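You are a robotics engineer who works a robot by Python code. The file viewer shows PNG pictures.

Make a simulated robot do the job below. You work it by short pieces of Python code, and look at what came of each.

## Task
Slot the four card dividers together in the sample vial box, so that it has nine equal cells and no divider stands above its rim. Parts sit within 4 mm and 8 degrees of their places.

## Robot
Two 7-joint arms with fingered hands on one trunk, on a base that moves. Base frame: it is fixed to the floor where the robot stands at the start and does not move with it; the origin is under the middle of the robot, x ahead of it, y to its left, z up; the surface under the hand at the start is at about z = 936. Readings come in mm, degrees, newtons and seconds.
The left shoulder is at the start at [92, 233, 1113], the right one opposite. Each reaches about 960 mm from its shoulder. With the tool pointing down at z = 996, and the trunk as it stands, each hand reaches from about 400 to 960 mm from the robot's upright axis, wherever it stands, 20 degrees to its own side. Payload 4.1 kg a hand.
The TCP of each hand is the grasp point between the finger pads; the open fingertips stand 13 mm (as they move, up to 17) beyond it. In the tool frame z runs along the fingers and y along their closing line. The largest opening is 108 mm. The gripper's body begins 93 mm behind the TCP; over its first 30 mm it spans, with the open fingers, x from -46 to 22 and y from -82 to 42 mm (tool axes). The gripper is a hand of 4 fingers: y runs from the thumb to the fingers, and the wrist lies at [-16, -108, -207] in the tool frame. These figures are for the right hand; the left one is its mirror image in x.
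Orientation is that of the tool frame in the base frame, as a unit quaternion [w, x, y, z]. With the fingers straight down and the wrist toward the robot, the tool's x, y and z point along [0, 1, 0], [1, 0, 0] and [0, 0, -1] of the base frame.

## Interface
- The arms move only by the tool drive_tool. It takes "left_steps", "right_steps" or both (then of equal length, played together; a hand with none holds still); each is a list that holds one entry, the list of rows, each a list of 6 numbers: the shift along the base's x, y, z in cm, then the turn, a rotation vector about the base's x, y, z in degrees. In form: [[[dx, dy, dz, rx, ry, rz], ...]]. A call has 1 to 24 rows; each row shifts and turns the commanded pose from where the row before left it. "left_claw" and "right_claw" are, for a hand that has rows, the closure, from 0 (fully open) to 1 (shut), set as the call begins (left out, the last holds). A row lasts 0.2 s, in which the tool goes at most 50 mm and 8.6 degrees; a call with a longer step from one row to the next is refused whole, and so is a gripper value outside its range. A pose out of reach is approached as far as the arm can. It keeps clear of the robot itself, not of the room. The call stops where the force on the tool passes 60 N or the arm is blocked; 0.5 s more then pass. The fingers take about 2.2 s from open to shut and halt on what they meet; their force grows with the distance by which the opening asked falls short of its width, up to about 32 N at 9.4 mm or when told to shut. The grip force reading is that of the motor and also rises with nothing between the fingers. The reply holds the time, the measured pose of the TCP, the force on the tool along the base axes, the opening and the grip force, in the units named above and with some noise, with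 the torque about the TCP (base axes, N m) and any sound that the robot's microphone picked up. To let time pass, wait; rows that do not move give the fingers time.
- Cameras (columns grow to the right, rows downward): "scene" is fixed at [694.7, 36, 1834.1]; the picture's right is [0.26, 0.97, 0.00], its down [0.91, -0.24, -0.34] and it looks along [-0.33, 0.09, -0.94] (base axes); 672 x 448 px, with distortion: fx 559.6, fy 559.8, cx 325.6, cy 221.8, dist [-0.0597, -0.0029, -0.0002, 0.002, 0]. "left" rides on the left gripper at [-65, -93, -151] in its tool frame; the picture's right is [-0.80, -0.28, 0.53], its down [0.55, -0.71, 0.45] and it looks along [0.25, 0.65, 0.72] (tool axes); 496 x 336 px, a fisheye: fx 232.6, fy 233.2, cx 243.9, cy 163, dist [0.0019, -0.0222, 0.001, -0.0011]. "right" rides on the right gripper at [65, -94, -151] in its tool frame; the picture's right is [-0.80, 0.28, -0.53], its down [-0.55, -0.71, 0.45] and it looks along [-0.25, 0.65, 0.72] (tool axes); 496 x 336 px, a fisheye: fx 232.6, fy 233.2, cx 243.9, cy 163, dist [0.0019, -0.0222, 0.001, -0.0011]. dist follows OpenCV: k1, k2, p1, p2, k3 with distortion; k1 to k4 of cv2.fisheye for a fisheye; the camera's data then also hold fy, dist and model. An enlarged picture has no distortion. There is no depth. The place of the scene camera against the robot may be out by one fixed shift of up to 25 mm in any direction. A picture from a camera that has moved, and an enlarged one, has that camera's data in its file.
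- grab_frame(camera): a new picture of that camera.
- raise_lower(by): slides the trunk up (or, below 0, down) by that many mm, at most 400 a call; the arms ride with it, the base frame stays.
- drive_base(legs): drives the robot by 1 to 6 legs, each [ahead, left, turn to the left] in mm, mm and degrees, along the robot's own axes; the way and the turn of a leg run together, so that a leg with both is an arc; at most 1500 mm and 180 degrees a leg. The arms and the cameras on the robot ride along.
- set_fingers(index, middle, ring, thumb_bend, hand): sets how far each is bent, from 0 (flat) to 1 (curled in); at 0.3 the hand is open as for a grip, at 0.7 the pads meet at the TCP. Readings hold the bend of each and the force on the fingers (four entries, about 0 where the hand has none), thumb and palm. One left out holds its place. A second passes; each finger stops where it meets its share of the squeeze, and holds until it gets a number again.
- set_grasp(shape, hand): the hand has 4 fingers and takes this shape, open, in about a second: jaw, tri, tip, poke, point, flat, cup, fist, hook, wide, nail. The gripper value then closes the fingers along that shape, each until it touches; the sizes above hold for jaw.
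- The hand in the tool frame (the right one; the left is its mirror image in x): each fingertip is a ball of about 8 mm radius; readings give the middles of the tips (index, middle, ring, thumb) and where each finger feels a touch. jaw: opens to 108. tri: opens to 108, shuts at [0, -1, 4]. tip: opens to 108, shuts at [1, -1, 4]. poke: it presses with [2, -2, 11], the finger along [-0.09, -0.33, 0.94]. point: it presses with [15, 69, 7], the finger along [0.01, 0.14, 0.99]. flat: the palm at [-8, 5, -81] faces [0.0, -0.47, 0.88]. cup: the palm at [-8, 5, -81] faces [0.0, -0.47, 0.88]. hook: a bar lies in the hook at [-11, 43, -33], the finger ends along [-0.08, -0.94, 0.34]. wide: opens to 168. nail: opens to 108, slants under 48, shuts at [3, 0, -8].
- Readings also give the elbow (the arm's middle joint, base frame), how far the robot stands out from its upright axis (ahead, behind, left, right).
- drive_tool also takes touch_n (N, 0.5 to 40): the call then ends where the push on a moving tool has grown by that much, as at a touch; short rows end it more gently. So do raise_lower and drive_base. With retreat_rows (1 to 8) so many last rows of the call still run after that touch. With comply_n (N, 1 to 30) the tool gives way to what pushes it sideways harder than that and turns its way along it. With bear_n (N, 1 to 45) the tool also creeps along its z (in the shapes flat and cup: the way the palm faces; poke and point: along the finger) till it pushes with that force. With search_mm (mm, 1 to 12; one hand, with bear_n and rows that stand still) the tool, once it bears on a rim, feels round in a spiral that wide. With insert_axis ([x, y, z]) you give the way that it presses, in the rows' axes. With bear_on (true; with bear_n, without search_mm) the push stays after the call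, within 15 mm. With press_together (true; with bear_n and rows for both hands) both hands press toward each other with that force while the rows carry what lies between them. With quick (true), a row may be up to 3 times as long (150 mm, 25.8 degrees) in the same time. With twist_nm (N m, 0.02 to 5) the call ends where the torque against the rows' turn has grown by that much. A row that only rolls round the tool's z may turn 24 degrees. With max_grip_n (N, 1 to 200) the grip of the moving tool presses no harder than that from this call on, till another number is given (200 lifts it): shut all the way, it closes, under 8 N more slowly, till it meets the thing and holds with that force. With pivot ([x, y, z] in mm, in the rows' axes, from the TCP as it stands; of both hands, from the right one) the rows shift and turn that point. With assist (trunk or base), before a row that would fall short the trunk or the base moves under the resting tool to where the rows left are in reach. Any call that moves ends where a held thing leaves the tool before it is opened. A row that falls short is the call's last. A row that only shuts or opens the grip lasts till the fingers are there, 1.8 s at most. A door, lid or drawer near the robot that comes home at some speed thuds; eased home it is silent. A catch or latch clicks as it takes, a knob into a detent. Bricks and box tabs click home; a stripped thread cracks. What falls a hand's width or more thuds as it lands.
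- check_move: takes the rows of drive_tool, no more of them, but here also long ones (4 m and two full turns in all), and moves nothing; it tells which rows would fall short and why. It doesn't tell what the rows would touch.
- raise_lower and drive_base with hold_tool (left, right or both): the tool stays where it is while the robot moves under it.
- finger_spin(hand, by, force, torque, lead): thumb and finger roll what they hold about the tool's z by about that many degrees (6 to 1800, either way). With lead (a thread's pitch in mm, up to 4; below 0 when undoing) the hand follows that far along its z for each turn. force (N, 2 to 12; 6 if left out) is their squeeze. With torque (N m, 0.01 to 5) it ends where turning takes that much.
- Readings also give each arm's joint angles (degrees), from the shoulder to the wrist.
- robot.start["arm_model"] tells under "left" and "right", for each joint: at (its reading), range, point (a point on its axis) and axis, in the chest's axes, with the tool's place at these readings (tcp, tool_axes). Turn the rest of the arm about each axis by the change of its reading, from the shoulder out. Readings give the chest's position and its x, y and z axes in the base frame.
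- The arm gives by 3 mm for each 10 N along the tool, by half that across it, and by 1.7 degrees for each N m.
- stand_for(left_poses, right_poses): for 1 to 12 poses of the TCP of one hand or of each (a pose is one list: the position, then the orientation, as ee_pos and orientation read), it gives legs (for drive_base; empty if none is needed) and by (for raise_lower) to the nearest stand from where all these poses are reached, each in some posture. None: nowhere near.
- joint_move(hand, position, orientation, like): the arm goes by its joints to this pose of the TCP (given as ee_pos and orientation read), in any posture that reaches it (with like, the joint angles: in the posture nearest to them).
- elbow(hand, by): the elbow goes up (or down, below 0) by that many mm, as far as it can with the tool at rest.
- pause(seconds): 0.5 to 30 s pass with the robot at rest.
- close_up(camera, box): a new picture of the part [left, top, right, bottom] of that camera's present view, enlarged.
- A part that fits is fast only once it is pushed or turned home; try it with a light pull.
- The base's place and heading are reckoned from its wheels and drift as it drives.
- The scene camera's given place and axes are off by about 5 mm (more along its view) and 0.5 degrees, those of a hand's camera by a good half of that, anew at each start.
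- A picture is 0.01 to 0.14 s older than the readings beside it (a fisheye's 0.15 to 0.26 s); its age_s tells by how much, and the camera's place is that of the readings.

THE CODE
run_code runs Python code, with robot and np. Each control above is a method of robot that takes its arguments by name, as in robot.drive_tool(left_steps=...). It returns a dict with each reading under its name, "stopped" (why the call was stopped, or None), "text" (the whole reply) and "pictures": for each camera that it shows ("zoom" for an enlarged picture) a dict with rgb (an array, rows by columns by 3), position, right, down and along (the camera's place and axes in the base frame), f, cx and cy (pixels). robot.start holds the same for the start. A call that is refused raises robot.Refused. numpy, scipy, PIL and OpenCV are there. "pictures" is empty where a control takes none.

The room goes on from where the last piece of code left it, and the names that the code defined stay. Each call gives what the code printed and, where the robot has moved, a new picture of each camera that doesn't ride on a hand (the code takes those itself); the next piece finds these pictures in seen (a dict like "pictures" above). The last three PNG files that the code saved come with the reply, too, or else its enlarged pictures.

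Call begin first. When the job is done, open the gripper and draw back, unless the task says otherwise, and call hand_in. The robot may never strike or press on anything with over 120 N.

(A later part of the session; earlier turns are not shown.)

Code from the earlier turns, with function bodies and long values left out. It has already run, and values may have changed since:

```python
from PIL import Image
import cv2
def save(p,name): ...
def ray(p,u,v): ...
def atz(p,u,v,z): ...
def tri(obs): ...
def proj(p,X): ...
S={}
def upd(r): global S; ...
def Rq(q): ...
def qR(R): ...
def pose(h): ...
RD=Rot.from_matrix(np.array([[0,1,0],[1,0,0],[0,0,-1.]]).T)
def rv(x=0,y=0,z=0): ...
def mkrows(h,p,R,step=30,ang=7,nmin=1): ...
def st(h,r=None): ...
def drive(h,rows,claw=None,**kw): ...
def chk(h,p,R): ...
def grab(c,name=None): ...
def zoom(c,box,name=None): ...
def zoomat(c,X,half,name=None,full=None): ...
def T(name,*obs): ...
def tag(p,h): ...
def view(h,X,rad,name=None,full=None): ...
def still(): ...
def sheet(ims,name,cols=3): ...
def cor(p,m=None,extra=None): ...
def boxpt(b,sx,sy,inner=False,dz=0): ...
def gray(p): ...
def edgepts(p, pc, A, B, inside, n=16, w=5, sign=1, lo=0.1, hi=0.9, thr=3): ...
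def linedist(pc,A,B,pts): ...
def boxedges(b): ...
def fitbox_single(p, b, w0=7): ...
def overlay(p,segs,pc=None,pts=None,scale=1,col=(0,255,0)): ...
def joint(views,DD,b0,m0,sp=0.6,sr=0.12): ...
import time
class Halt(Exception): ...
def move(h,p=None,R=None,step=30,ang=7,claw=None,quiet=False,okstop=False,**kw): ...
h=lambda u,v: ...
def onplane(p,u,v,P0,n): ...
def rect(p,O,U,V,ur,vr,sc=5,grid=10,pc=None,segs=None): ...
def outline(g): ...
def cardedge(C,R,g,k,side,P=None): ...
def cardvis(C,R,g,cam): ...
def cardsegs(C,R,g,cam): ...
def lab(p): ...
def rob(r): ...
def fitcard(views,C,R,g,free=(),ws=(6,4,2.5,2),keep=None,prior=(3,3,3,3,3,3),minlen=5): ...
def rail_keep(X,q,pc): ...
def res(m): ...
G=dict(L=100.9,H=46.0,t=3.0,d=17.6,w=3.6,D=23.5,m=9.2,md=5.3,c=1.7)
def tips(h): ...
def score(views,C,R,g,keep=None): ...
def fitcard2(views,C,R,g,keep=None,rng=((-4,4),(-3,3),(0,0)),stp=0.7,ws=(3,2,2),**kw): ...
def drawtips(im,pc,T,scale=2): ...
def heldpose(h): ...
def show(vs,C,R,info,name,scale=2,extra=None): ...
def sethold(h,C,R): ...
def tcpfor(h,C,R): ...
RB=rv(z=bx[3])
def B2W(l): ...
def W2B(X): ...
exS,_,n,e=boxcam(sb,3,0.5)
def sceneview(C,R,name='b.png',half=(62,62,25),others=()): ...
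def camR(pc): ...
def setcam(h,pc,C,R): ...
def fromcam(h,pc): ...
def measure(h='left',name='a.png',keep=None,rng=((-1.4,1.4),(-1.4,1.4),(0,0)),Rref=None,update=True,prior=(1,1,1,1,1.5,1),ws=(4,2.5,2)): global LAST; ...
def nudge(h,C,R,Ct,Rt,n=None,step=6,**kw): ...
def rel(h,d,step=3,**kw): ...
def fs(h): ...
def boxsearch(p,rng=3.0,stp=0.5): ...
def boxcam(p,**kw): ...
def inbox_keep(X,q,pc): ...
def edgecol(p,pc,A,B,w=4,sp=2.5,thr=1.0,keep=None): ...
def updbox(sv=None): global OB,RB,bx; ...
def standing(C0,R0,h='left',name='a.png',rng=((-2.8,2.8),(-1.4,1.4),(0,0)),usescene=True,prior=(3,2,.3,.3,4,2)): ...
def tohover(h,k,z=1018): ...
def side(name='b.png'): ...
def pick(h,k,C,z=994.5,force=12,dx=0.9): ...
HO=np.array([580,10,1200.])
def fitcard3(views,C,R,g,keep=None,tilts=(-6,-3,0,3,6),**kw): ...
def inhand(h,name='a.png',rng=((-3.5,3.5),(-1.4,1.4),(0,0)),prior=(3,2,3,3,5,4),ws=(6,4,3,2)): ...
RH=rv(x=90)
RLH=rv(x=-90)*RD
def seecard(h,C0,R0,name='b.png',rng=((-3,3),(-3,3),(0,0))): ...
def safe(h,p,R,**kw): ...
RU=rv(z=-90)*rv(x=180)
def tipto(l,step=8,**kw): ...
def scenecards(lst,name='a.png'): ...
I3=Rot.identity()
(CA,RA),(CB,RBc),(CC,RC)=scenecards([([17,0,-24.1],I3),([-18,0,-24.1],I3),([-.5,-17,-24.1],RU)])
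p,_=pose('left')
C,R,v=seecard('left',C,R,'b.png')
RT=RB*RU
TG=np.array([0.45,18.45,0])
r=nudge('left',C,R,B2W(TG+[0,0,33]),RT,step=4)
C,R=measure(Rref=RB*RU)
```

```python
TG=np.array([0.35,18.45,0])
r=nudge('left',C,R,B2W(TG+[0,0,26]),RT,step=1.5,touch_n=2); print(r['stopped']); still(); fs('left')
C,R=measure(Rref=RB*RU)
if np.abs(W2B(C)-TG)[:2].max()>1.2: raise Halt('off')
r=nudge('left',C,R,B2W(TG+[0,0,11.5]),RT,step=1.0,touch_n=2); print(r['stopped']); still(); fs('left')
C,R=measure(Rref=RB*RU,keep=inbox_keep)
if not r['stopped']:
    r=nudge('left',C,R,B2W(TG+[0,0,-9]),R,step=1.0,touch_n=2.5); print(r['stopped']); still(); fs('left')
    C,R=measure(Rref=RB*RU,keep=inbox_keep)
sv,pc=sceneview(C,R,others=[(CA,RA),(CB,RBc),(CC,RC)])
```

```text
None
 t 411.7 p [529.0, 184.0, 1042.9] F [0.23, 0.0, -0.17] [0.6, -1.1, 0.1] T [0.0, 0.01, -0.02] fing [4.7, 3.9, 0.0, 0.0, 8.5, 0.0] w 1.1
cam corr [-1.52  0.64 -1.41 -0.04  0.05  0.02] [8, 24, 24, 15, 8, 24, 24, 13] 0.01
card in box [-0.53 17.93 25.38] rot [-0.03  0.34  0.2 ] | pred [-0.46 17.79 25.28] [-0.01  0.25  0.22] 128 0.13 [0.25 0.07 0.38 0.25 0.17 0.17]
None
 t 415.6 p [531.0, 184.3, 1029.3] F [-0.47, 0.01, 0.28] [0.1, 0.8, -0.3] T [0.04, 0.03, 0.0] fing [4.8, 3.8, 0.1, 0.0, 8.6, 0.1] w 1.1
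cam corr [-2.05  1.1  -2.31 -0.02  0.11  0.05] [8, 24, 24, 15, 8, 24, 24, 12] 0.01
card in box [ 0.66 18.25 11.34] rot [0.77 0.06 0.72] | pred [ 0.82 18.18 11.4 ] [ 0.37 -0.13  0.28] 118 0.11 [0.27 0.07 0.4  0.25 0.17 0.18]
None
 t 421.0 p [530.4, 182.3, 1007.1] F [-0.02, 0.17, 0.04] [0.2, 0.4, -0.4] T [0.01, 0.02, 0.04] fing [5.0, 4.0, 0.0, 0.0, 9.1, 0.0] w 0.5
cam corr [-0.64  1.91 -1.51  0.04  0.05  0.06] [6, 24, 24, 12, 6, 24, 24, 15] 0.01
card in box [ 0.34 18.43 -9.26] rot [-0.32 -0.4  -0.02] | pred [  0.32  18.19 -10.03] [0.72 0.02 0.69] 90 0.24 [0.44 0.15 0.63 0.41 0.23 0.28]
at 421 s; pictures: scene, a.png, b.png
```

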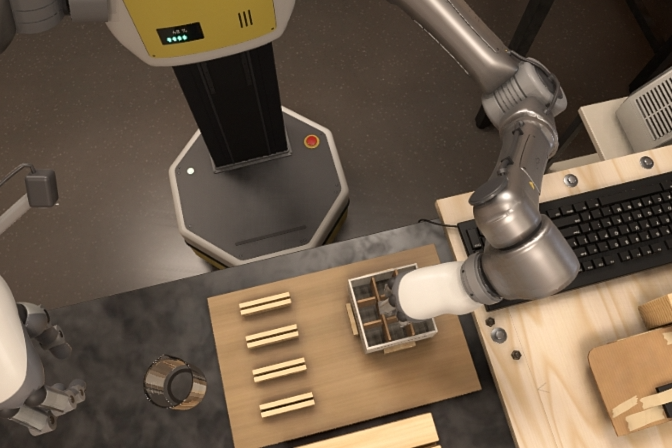

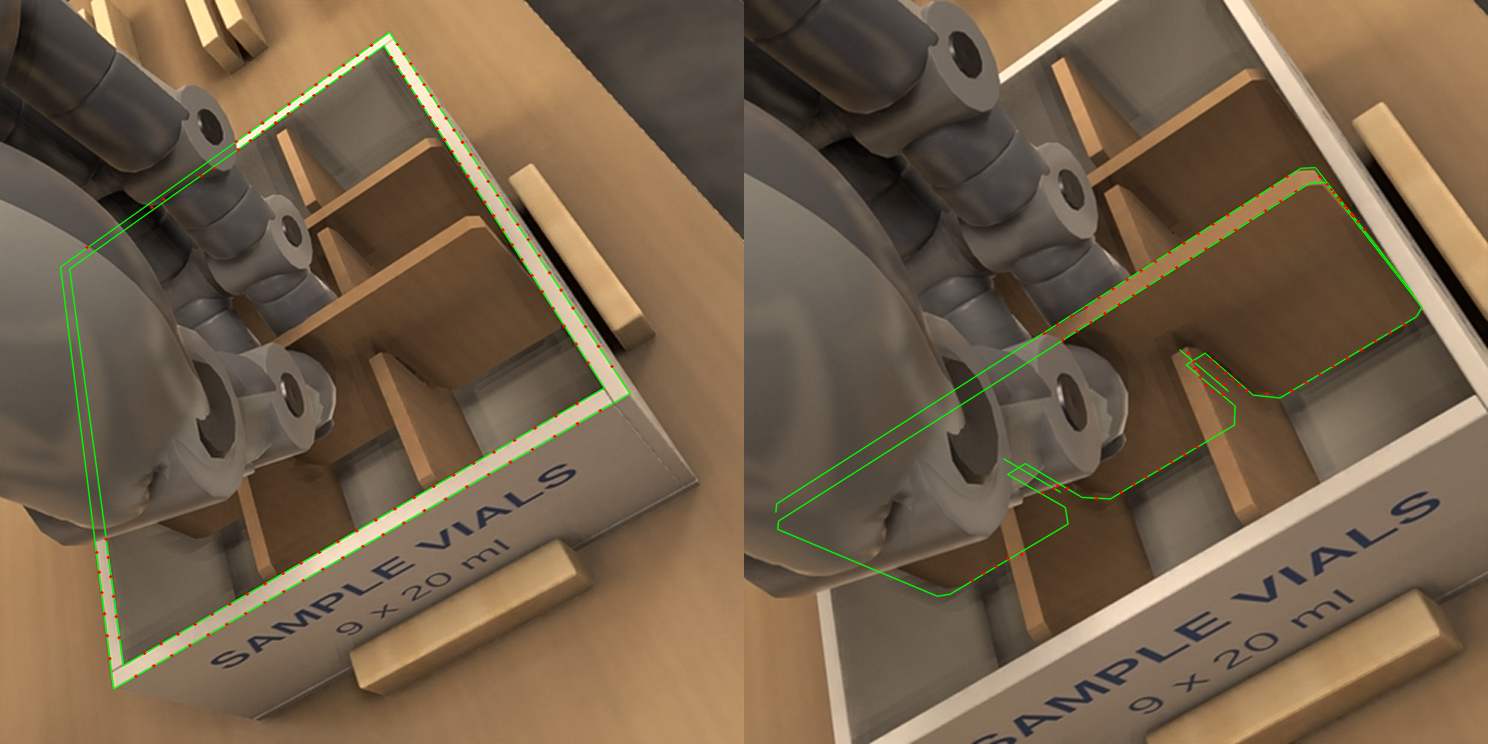

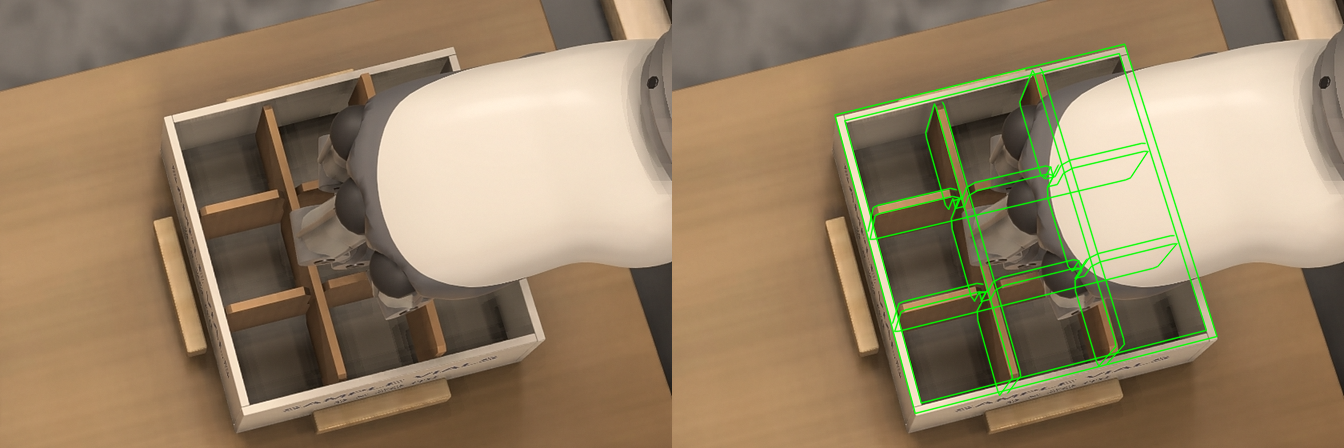

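```python
r=drive('left',[[0]*6]*4,1.0,max_grip_n=3); print(r['stopped'])
r=drive('left',[[0]*6]*5,0.92); print(r['stopped']); still(); fs('left')
rel('left',[0,0,50],step=5); still()
updbox()
CDd,RDd=standing(B2W([0.3,18.4,-24.1]),RB*RU,name='a.png',prior=(3,2,6,2,4,2),rng=((-1.4,1.4),(-1.4,1.4),(-14,0)))
vb=view('left',B2W([0,0,-5]),(58,58,8),'b.png')
safe('left',B2W([0,18,90]),rv(z=-90)*RB*RD)
upd(robot.set_grasp(shape='poke',hand='left')); still()
tipto([0,18.0,22]); still(); print(W2B(tips('left'))[0])
f=grab('left'); vb=view('left',B2W([0,0,-5]),(58,58,8),full=f); ex,pts,n,e=boxcam(vb); print(ex,n,e)
v=view('left',B2W([0,18,8]),(25,15,20),full=f)
Image.fromarray(drawtips(overlay(v,cardsegs(CDd,RDd,G,v['position']),cor(v,None,ex),None,1.5),cor(v),tips('left')[[0]],1.5)).save('c.png')
```

```text
None
None
 t 425.1 p [530.4, 182.3, 1007.1] F [0.0, 0.1, -0.01] [0.1, -0.4, -1.1] T [0.0, 0.03, 0.01] fing [0.1, 0.0, 0.0, 0.1, 0.1, 0.0] w 7.6
box [530.09 167.28 998.    -0.91 108.8    2.92] 133 [24, 6, 17, 24, 24, 7, 16, 24]
cam corr [ 0.92  1.12 -0.79 -0.07 -0.    0.02] [14, 24, 24, 19, 15, 24, 24, 15] 0.02
card in box [  0.78  19.25 -20.33] rot [-0.03 -1.02  0.09] 151 0.19 [0.15 0.09 0.32 0.38 0.11 0.2 ]
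left t 428.8 p [ 531.5  185.  1089.5] rot [ -0.09   0.27 -91.03] F [0.6, -0.5, 0.8] T [-0.02, -0.03, 0.03] w 7.6 gf 0.0 stop None
[-0.5  18.76 22.01]
[ 0.18  0.71  0.07  0.02 -0.02 -0.  ] [0, 24, 24, 20, 4, 21, 24, 19] 0.03068356286146196
at 433 s; pictures: scene, b.png, c.png
```

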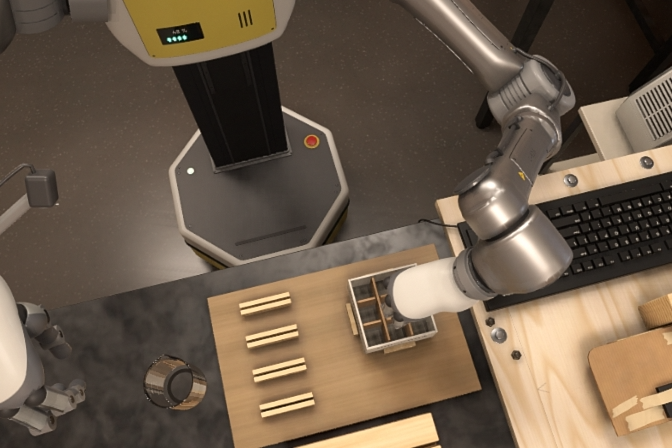

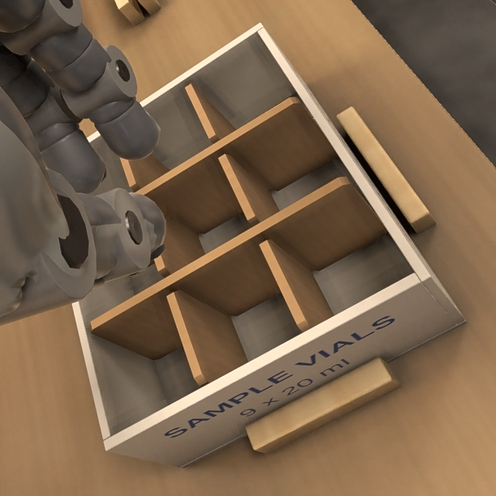

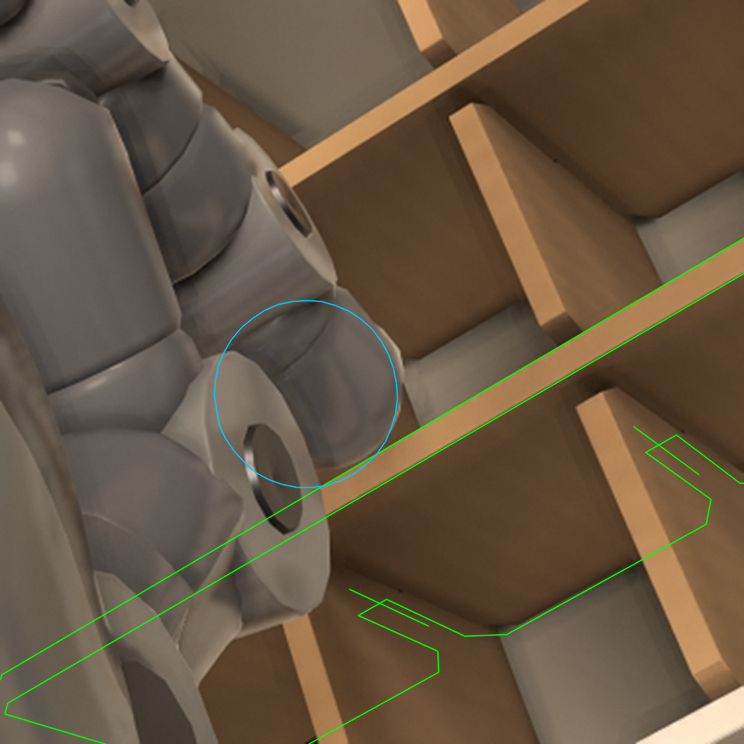

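```python
r=rel('left',[0.3,0.4,-9.5],step=2,touch_n=2); print(r['stopped']); still(); print(W2B(tips('left'))[0],S['left_mean force'])
def presslog(nmax=14,fmax=8,stp=1.0):
    for i in range(nmax):
        r=drive('left',[[0,0,-stp/20,0,0,0]]*2+[[0]*6]*2); F=S.get('left_mean force',S['left_wrist_force'])
        print(i,W2B(tips('left'))[0],F,S['left_finger forces'][0],r['stopped'],[l for l in r['text'].split('\n') if 'sound' in l or 'click' in l])
        if F[2]>fmax or r['stopped']: break
presslog()
rel('left',[0,0,50],step=5); still()
updbox()
CDd,RDd=standing(B2W([0.3,18.4,-24.1]),RB*RU,name='a.png',prior=(3,2,6,2,4,2),rng=((-1.4,1.4),(-1.4,1.4),(-4.2,0)))
vb=view('left',B2W([0,0,-5]),(58,58,8),'b.png')
```

```text
None
[-1.3  18.75 11.11] [-0.26, 0.26, 0.04]
0 [ 0.32 17.48 11.11] [-0.34, 0.46, -0.03] 0.1 None []
1 [ 0.21 17.97 10.01] [0.83, -0.03, -0.41] 0.0 None []
2 [ 0.09 19.37  8.21] [0.18, -0.2, -0.2] 0.0 None []
3 [-0.2  18.57  8.71] [0.19, 0.54, 1.39] 0.1 None []
4 [-0.97 17.05  7.81] [-0.15, -0.03, 2.65] 3.3 None []
5 [-0.71 19.45  7.91] [-0.63, 0.37, 6.36] 6.5 None []
6 [-0.8  19.24  7.8 ] [0.37, 1.37, 7.0] 7.0 None []
7 [-0.8  19.54  7.8 ] [-0.18, 1.47, 9.52] 8.9 None []
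box [530.11 167.15 998.    -0.89 108.8    2.92] 139 [24, 6, 18, 24, 24, 6, 15, 24]
cam corr [-0.6   2.59 -1.04  0.06  0.01  0.08] [4, 24, 24, 17, 3, 24, 24, 19] 0.01
card in box [  1.58  19.05 -18.98] rot [ 0.78  0.36 -0.36] 129 0.17 [0.16 0.13 0.39 0.49 0.1  0.22]
at 446 s; pictures: scene, b.png
```

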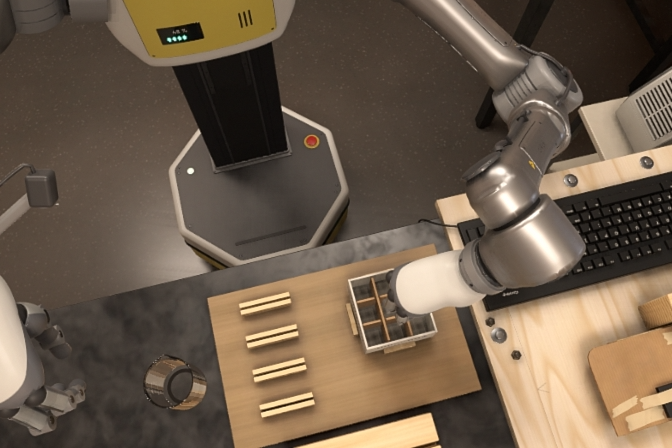

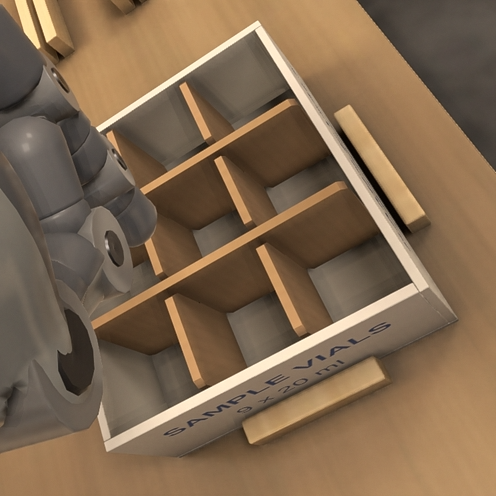

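```python
safe('left',B2W([20,100,90]),None); still()
f=grab('left'); vb=view('left',B2W([0,0,-5]),(58,58,8),'a.png',full=f); ex,pts,n,e=boxcam(vb); print(ex,n,e)
ims=[view('left',B2W([sx*17.6,sy*17.6+.8,-14]),(10,8,20),full=f) for sy in(-1,1) for sx in (1,-1)]
sheet(ims,'b.png',2)
sv=view('scene',B2W([23,3,-5]),(50,50,10)); Image.fromarray(cv2.resize(sv['rgb'],None,fx=1.8,fy=1.8,interpolation=cv2.INTER_CUBIC)).save('c.png')
```

```text
left t 447.1 p [ 551.6  265.4 1086.9] rot [ -0.45   0.27 -91.15] F [-0.4, -0.3, 0.1] T [-0.02, 0.0, 0.02] w 0.0 gf 0.1 stop None
[-1.22  1.9   0.45 -0.    0.06  0.06] [15, 22, 24, 24, 15, 22, 24, 24] 0.006569035815097412
at 448 s; pictures: scene, a.png, b.png, c.png
```

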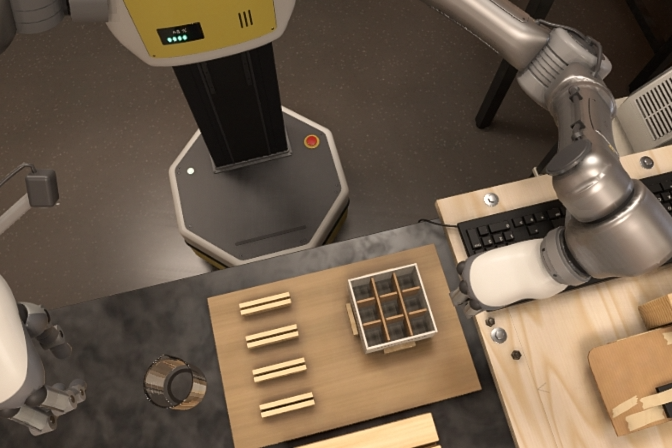

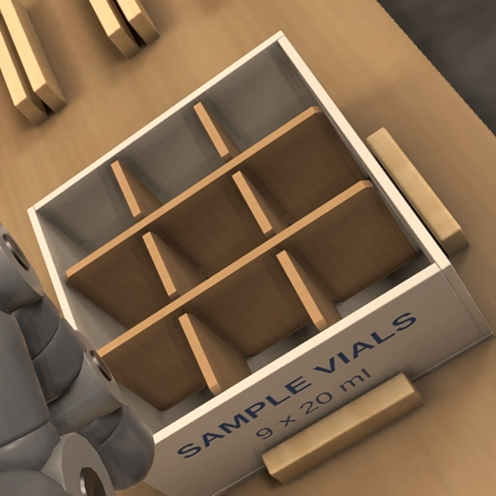

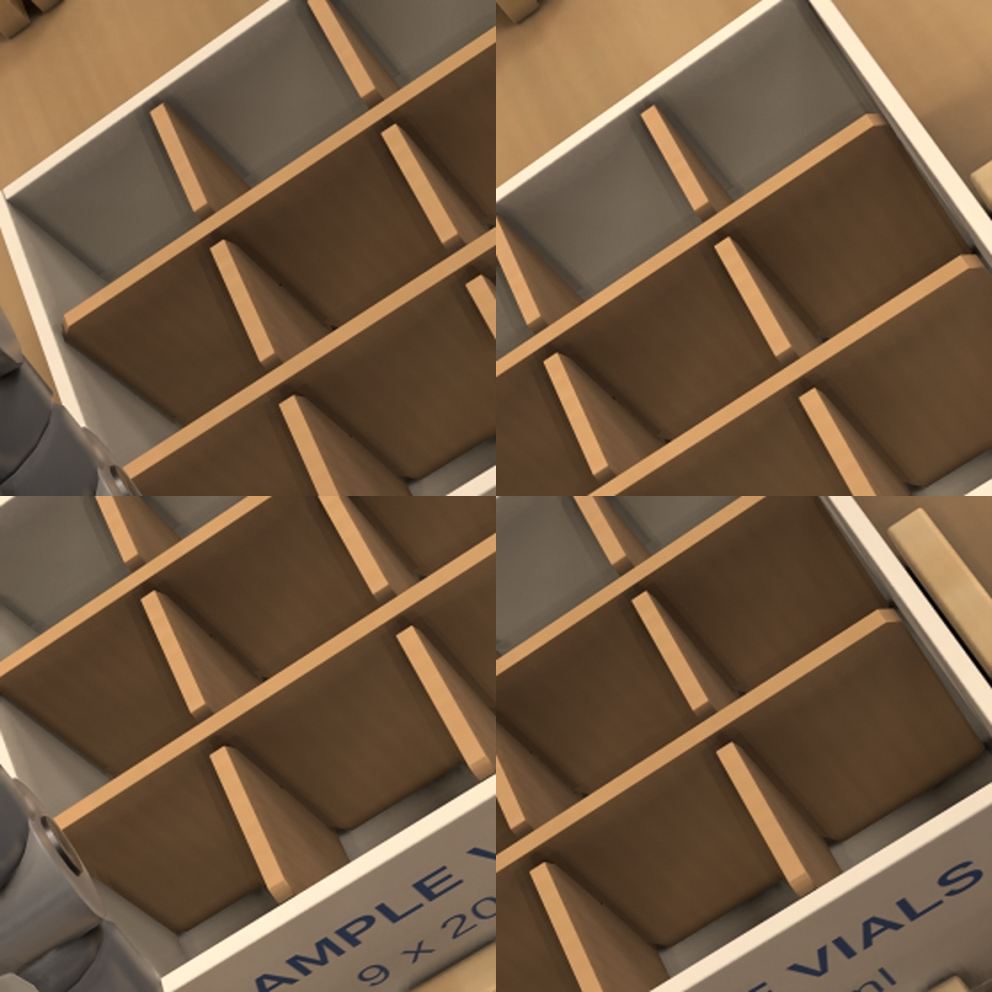

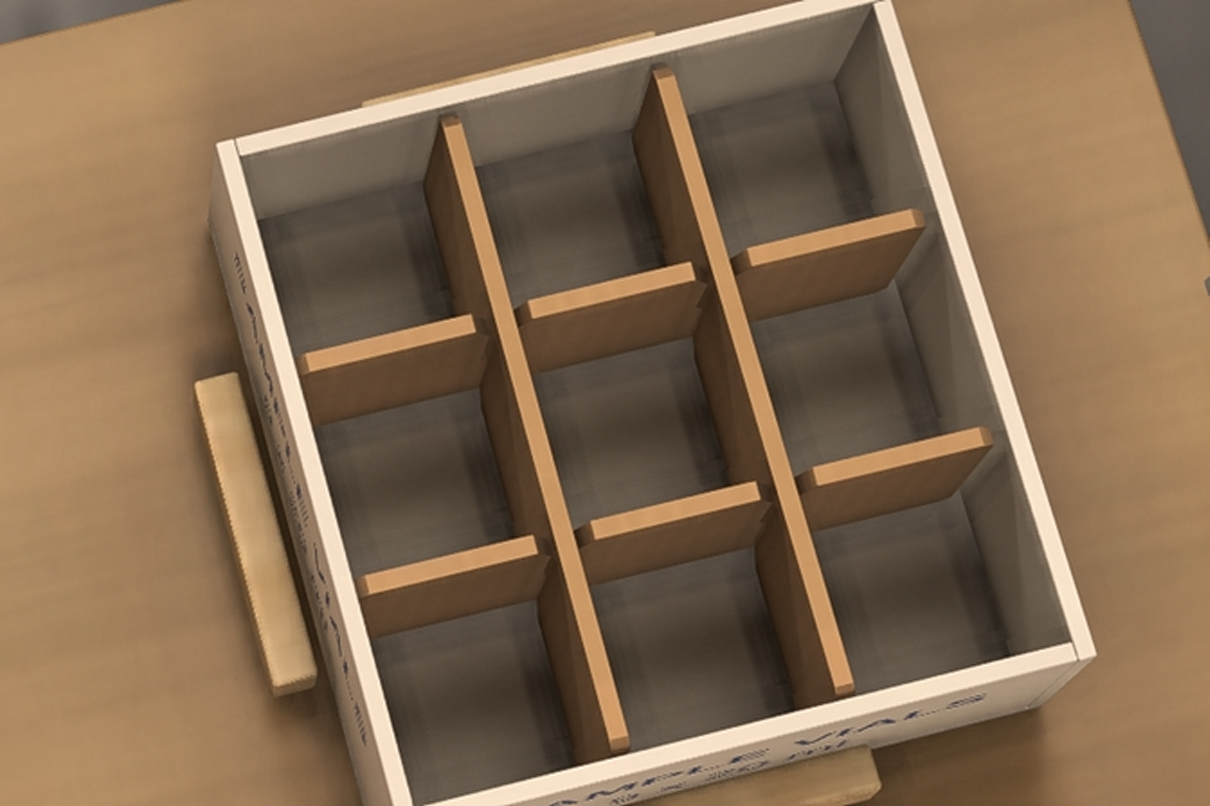

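```python
def shot(h):
    still(); f=grab(h); vb=view(h,B2W([0,0,-3]),(57,57,5),full=f); ex,pts,n,e=boxcam(vb); print(h,'corr',ex,n,round(e,2)); return vb,cor(vb,None,ex)
def survey():
    V=[]
    sv=updbox(); sv=view('scene',B2W([23,3,-5]),(56,56,10)); V.append((sv,cor(sv,None,exS)))
    return V
V=survey()
V.append(shot('left'))
safe('left',B2W([20,120,75]),rv(x=-25)*rv(z=-90)*RD); V.append(shot('left')); print(S['left_joint angles'])
safe('left',B2W([-10,80,90]),rv(z=-10)*RD); V.append(shot('left')); print(S['left_joint angles'])
safe('left',[560,300,1200],rv(z=-30)*RD)
safe('right',[620,-100,1180],rv(x=35)*RD); safe('right',[620,0,1085],rv(x=45)*RD); V.append(shot('right')); print(S['right_joint angles'])
sheet([v[0] for v in V[1:]],'a.png',2)
```

```text
box [530.11 167.09 998.    -0.91 108.8    2.92] 195 [24, 24, 24, 24, 24, 24, 24, 24]
left corr [-1.06  1.5   0.16 -0.    0.06  0.06] [15, 22, 24, 24, 15, 22, 24, 24] 0.01
left t 449.7 p [ 552.8  286.  1074.5] rot [-19.29 -19.83 -88.22] F [-0.3, 0.6, 0.3] T [0.05, 0.03, 0.0] w 0.0 gf 0.0 stop None
left corr [-1.24  1.64 -1.49  0.05 -0.03  0.04] [22, 24, 24, 24, 24, 24, 24, 24] 0.01
[43.6, 51.5, -5.5, 87.7, 115.5, -93.2, -51.9]
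left t 453.1 p [ 520.9  248.1 1087.3] rot [-0.32 -0.16 -9.98] F [0.0, -0.8, -0.1] T [0.01, -0.03, -0.02] w 0.0 gf 0.0 stop None
left corr [-0.64  1.07 -0.98  0.03  0.01  0.04] [24, 24, 24, 24, 24, 24, 24, 24] 0.01
[47.3, 60.1, -28.2, 130.3, 57.1, -93.6, 53.5]
left t 455.0 p [ 557.9  301.7 1200.3] rot [ -0.25   0.25 -30.  ] F [0.0, 0.4, 0.3] T [-0.02, 0.01, 0.0] w 0.0 gf 0.1 stop None
right t 456.7 p [ 621.4 -100.1 1180. ] rot [34.97 -0.08  0.08] F [0.4, -0.1, 0.0] T [-0.03, 0.03, 0.05] w 20.2 gf 0.0 stop None
right t 458.8 p [ 617.7   -1.  1085.8] rot [45.15 -0.08  0.  ] F [0.4, -0.5, 0.1] T [-0.02, 0.01, 0.02] w 20.2 gf 0.0 stop None
right corr [ 0.92 -0.42 -0.84  0.02  0.04  0.12] [24, 24, 24, 24, 24, 24, 24, 24] 0.23
[66.0, 47.7, -49.7, 91.2, -110.8, 47.8, -109.3]
at 459 s; pictures: scene, a.png
```

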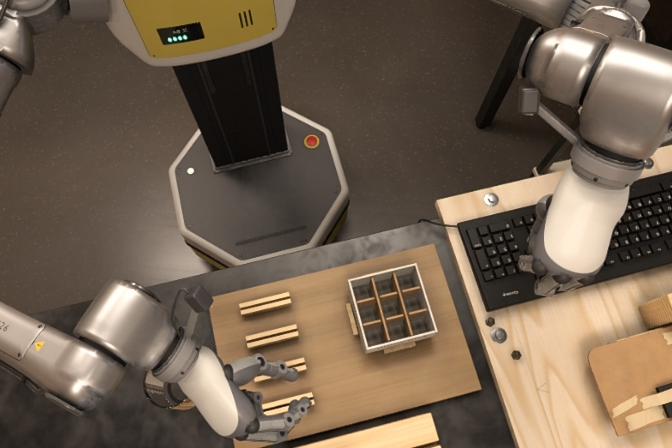

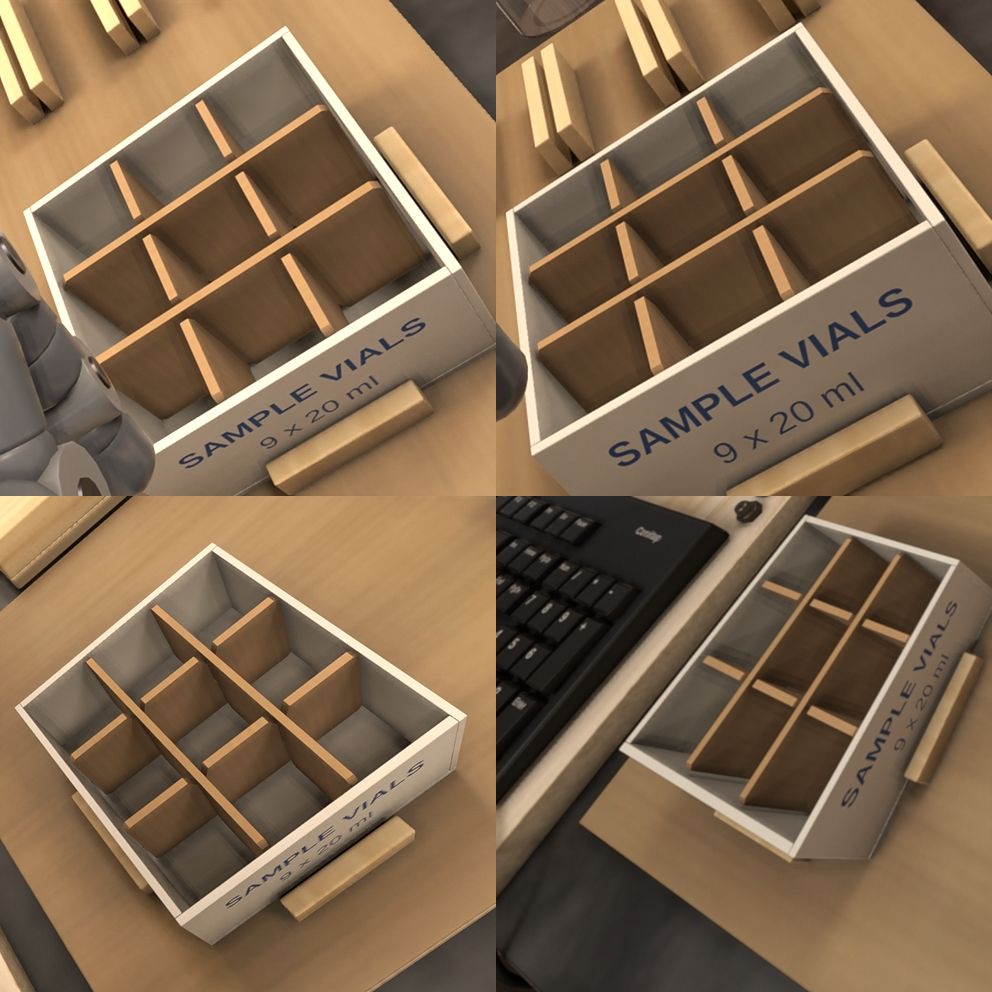

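```python
def top_keep(X,q,pc): return W2B(X)[2]>-9 and inbox_keep(X,q,pc)
def fitall(V,name='a.png'):
    out=[];segs=[]
    for nm,l,R0 in [('A',[17.8,.8,-24.1],I3),('B',[-17,.9,-24.1],I3),('C',[0.2,-16.9,-24.1],RU),('D',[.3,18.4,-24.1],RU)]:
        best=(-1,None)
        for dz in np.arange(-1,6.1,.5):
            for dn in np.arange(-1.5,1.6,.5):
                Ci=B2W(np.array(l)+R0.apply([dn,0,0])+[0,0,dz]); s=score(V,Ci,RB*R0,G,top_keep)
                if s>best[0]: best=(s,Ci)
        C,R,_,info=fitcard(V,best[1],RB*R0,G,keep=top_keep,ws=(2.5,2,1.5),prior=(2,1,3,2,.3,2))
        up=23*(1 if R0 is I3 else -1); ends=[W2B(C+R.apply([0,s,up])) for s in(-49,49)]
        print(nm,W2B(C),(RB.inv()*R*R0.inv()).as_rotvec(degrees=True),'top ends',ends[0],ends[1],info['n'],round(info['med'],2),info['sd'][:3]); out.append((C,R))
    ims=[]
    for p,pc in V:
        sg=[s for C,R in out for s in cardsegs(C,R,G,pc['position']) if min(W2B(s[0])[2],W2B(s[1])[2])>-9]
        ims.append(overlay(p,sg,pc,None,1.3))
    sheet(ims[1:],name,2); return out
t=time.time(); ALL=fitall(V); print(time.time()-t)
```

```text
A [ 17.95  -0.52 -24.02] [ 0.06 -0.12 -0.44] top ends [ 17.52 -49.54  -1.06] [18.27 48.46 -0.97] 330 0.08 [0.11 0.16 0.1 ]
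B [-17.26   0.8  -23.98] [ 0.01 -0.01 -0.45] top ends [-17.65 -48.2   -0.99] [-16.88  49.79  -0.98] 331 0.1 [0.12 0.17 0.12]
C [  0.11 -18.27 -23.93] [-0.02 -0.02 -0.62] top ends [ 49.1  -18.79  -0.92] [-48.9  -17.73  -0.95] 391 0.13 [0.12 0.14 0.04]
D [  0.38  16.52 -23.91] [ 0.05 -0.01 -0.21] top ends [49.38 16.31 -0.9 ] [-48.62  16.67  -0.92] 389 0.09 [0.12 0.2  0.04]
82.45931816101074
at 459 s; pictures: a.png
```

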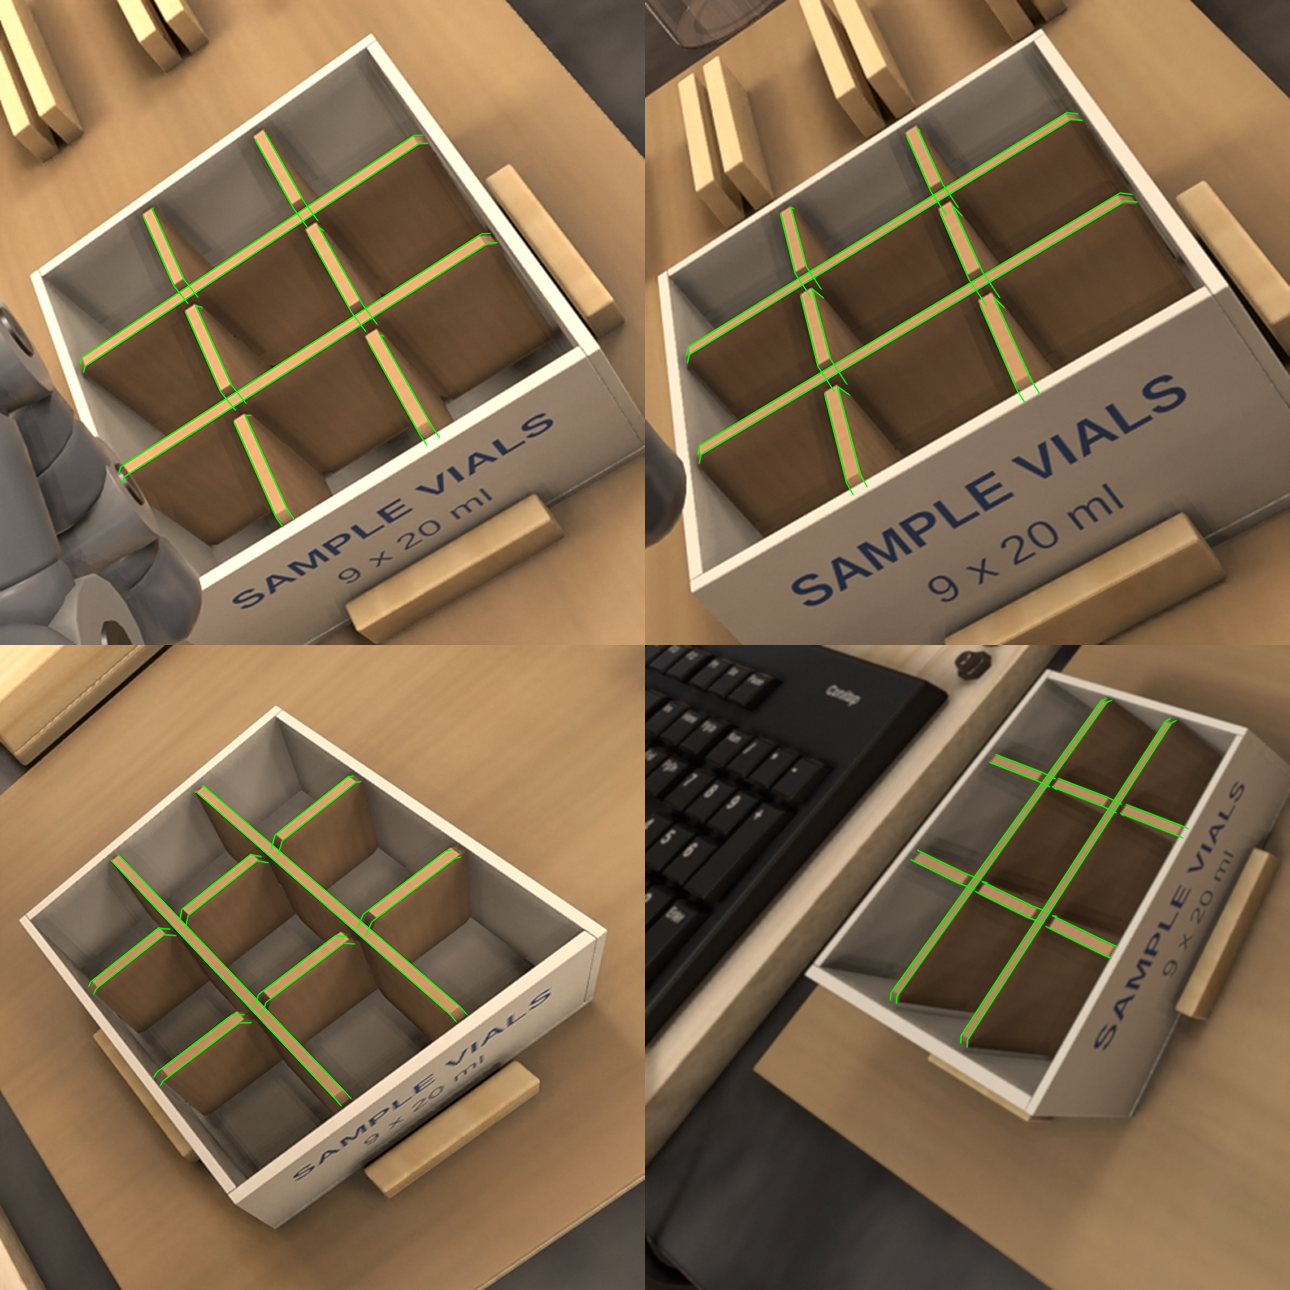

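```python
safe('right',[600,-90,1200],rv(x=30)*RD); safe('right',[540,-200,1260],RD)
safe('left',[540,330,1260],rv(z=-15)*RD)
upd(robot.set_grasp(shape='jaw',hand='left')); upd(robot.set_grasp(shape='jaw',hand='right'))
upd(robot.drive_tool(left_steps=[[[0]*6]*5],right_steps=[[[0]*6]*5],left_claw=0,right_claw=0)); upd(robot.pause(seconds=2)); st('left'); st('right')
updbox()
scenecards([([18,-.5,-24.],I3),([-17.3,0,-24.],I3),([0,-18.3,-24.],RU),([0.3,16.5,-24.],RU)])
a=robot.start['pictures']['scene']['rgb']; b=grab('scene')['rgb']; sheet([a,b],'b.png')
```

```text
right t 460.9 p [ 600.3  -89.5 1200.8] rot [29.92  0.08  0.  ] F [0.2, 0.3, 0.1] T [0.03, 0.02, -0.02] w 20.2 gf 0.1 stop None
right t 462.4 p [ 540.8 -200.2 1259.7] rot [ 0.32 -0.32 -0.32] F [0.2, -1.0, 0.5] T [0.04, 0.0, -0.02] w 20.2 gf 0.2 stop None
left t 463.4 p [ 538.8  330.2 1260.3] rot [  0.24  -0.08 -14.95] F [-0.1, 0.1, -0.2] T [0.02, 0.01, 0.0] w 0.0 gf 0.0 stop None
left t 468.3 p [ 539.   330.6 1259.9] rot [  0.24  -0.08 -15.11] F [0.5, -1.3, -0.8] T [0.0, -0.01, 0.02] w 108.3 gf 0.0 stop None
right t 468.3 p [ 540.5 -200.1 1259.7] rot [ 0.32 -0.16 -0.32] F [1.5, -0.3, 0.0] T [0.0, 0.02, 0.04] w 104.4 gf 0.0 stop None
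box [530.11 167.08 998.    -0.91 108.8    2.92] 195 [24, 24, 24, 24, 24, 24, 24, 24]
card [ 17.86  -0.97 -24.  ] [-0.    0.04 -0.45] 141 0.06
card [-17.26   1.52 -24.  ] [ 0.01  0.04 -0.44] 135 0.07
card [  0.15 -18.1  -24.  ] [ 0.3  -0.   -0.64] 133 0.1
card [ -0.05  17.14 -24.  ] [ 1.5 -0.  -0.2] 115 0.11
at 468 s; pictures: scene, a.png, b.png
```

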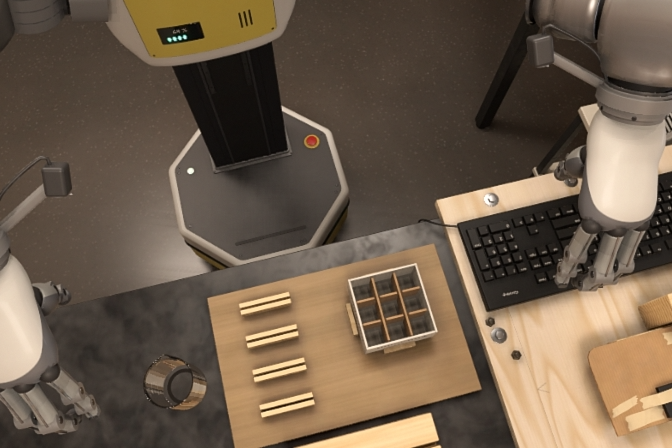

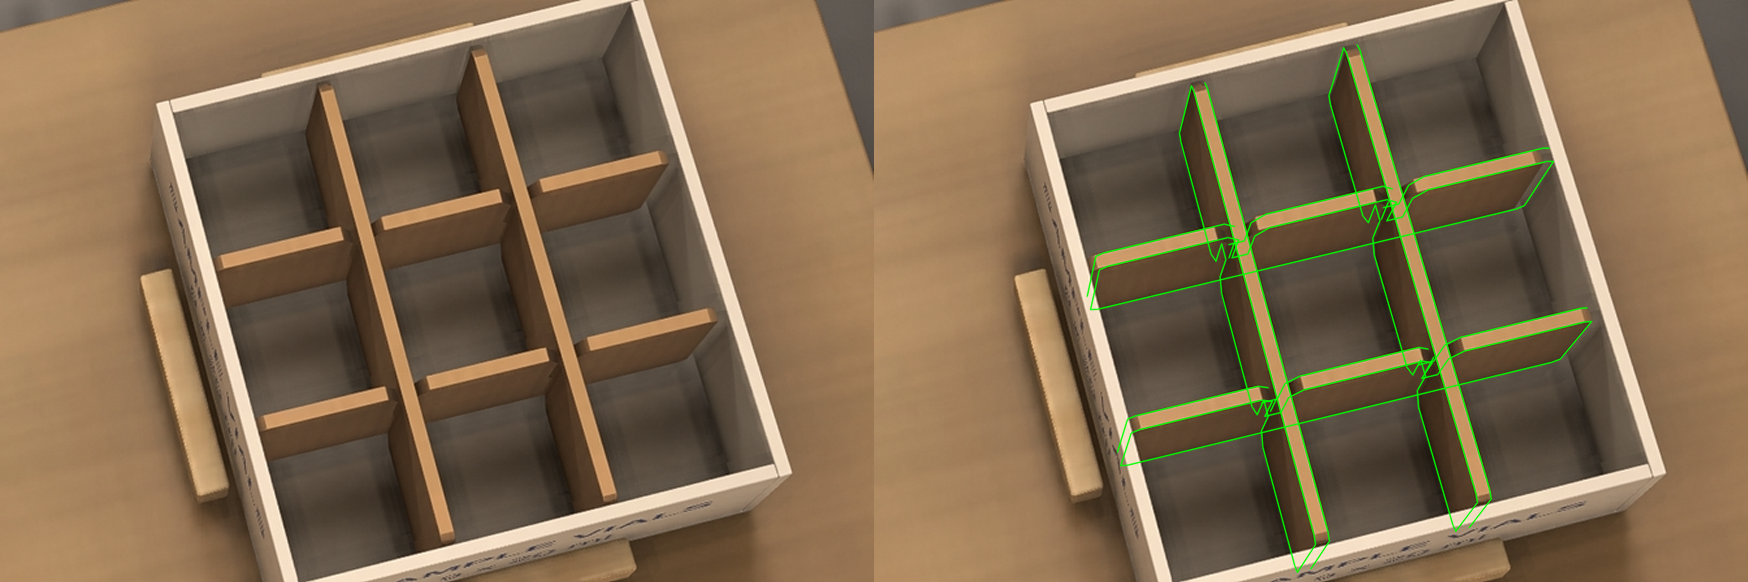

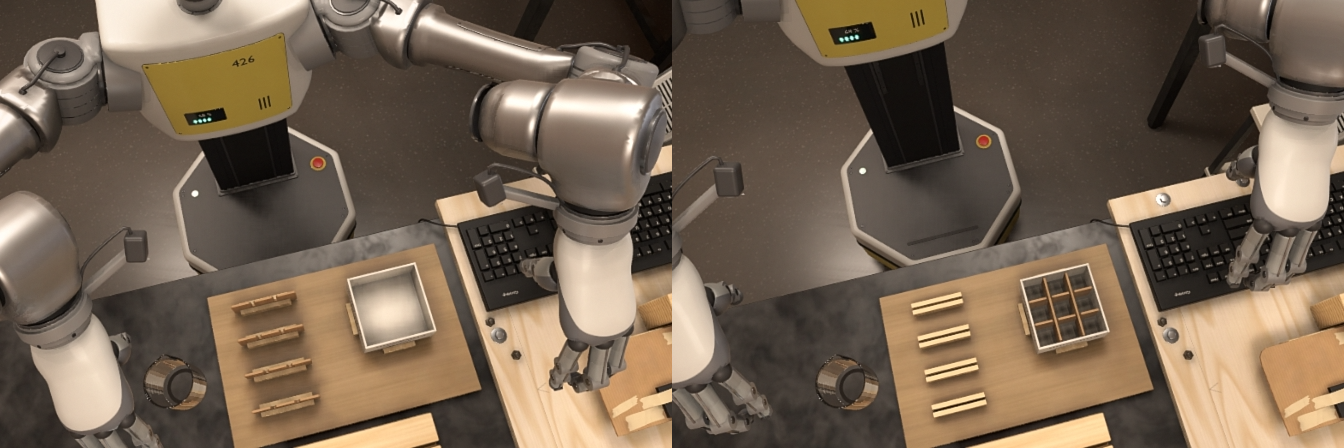

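Request:
hand_in()

```text
Handed in.
```

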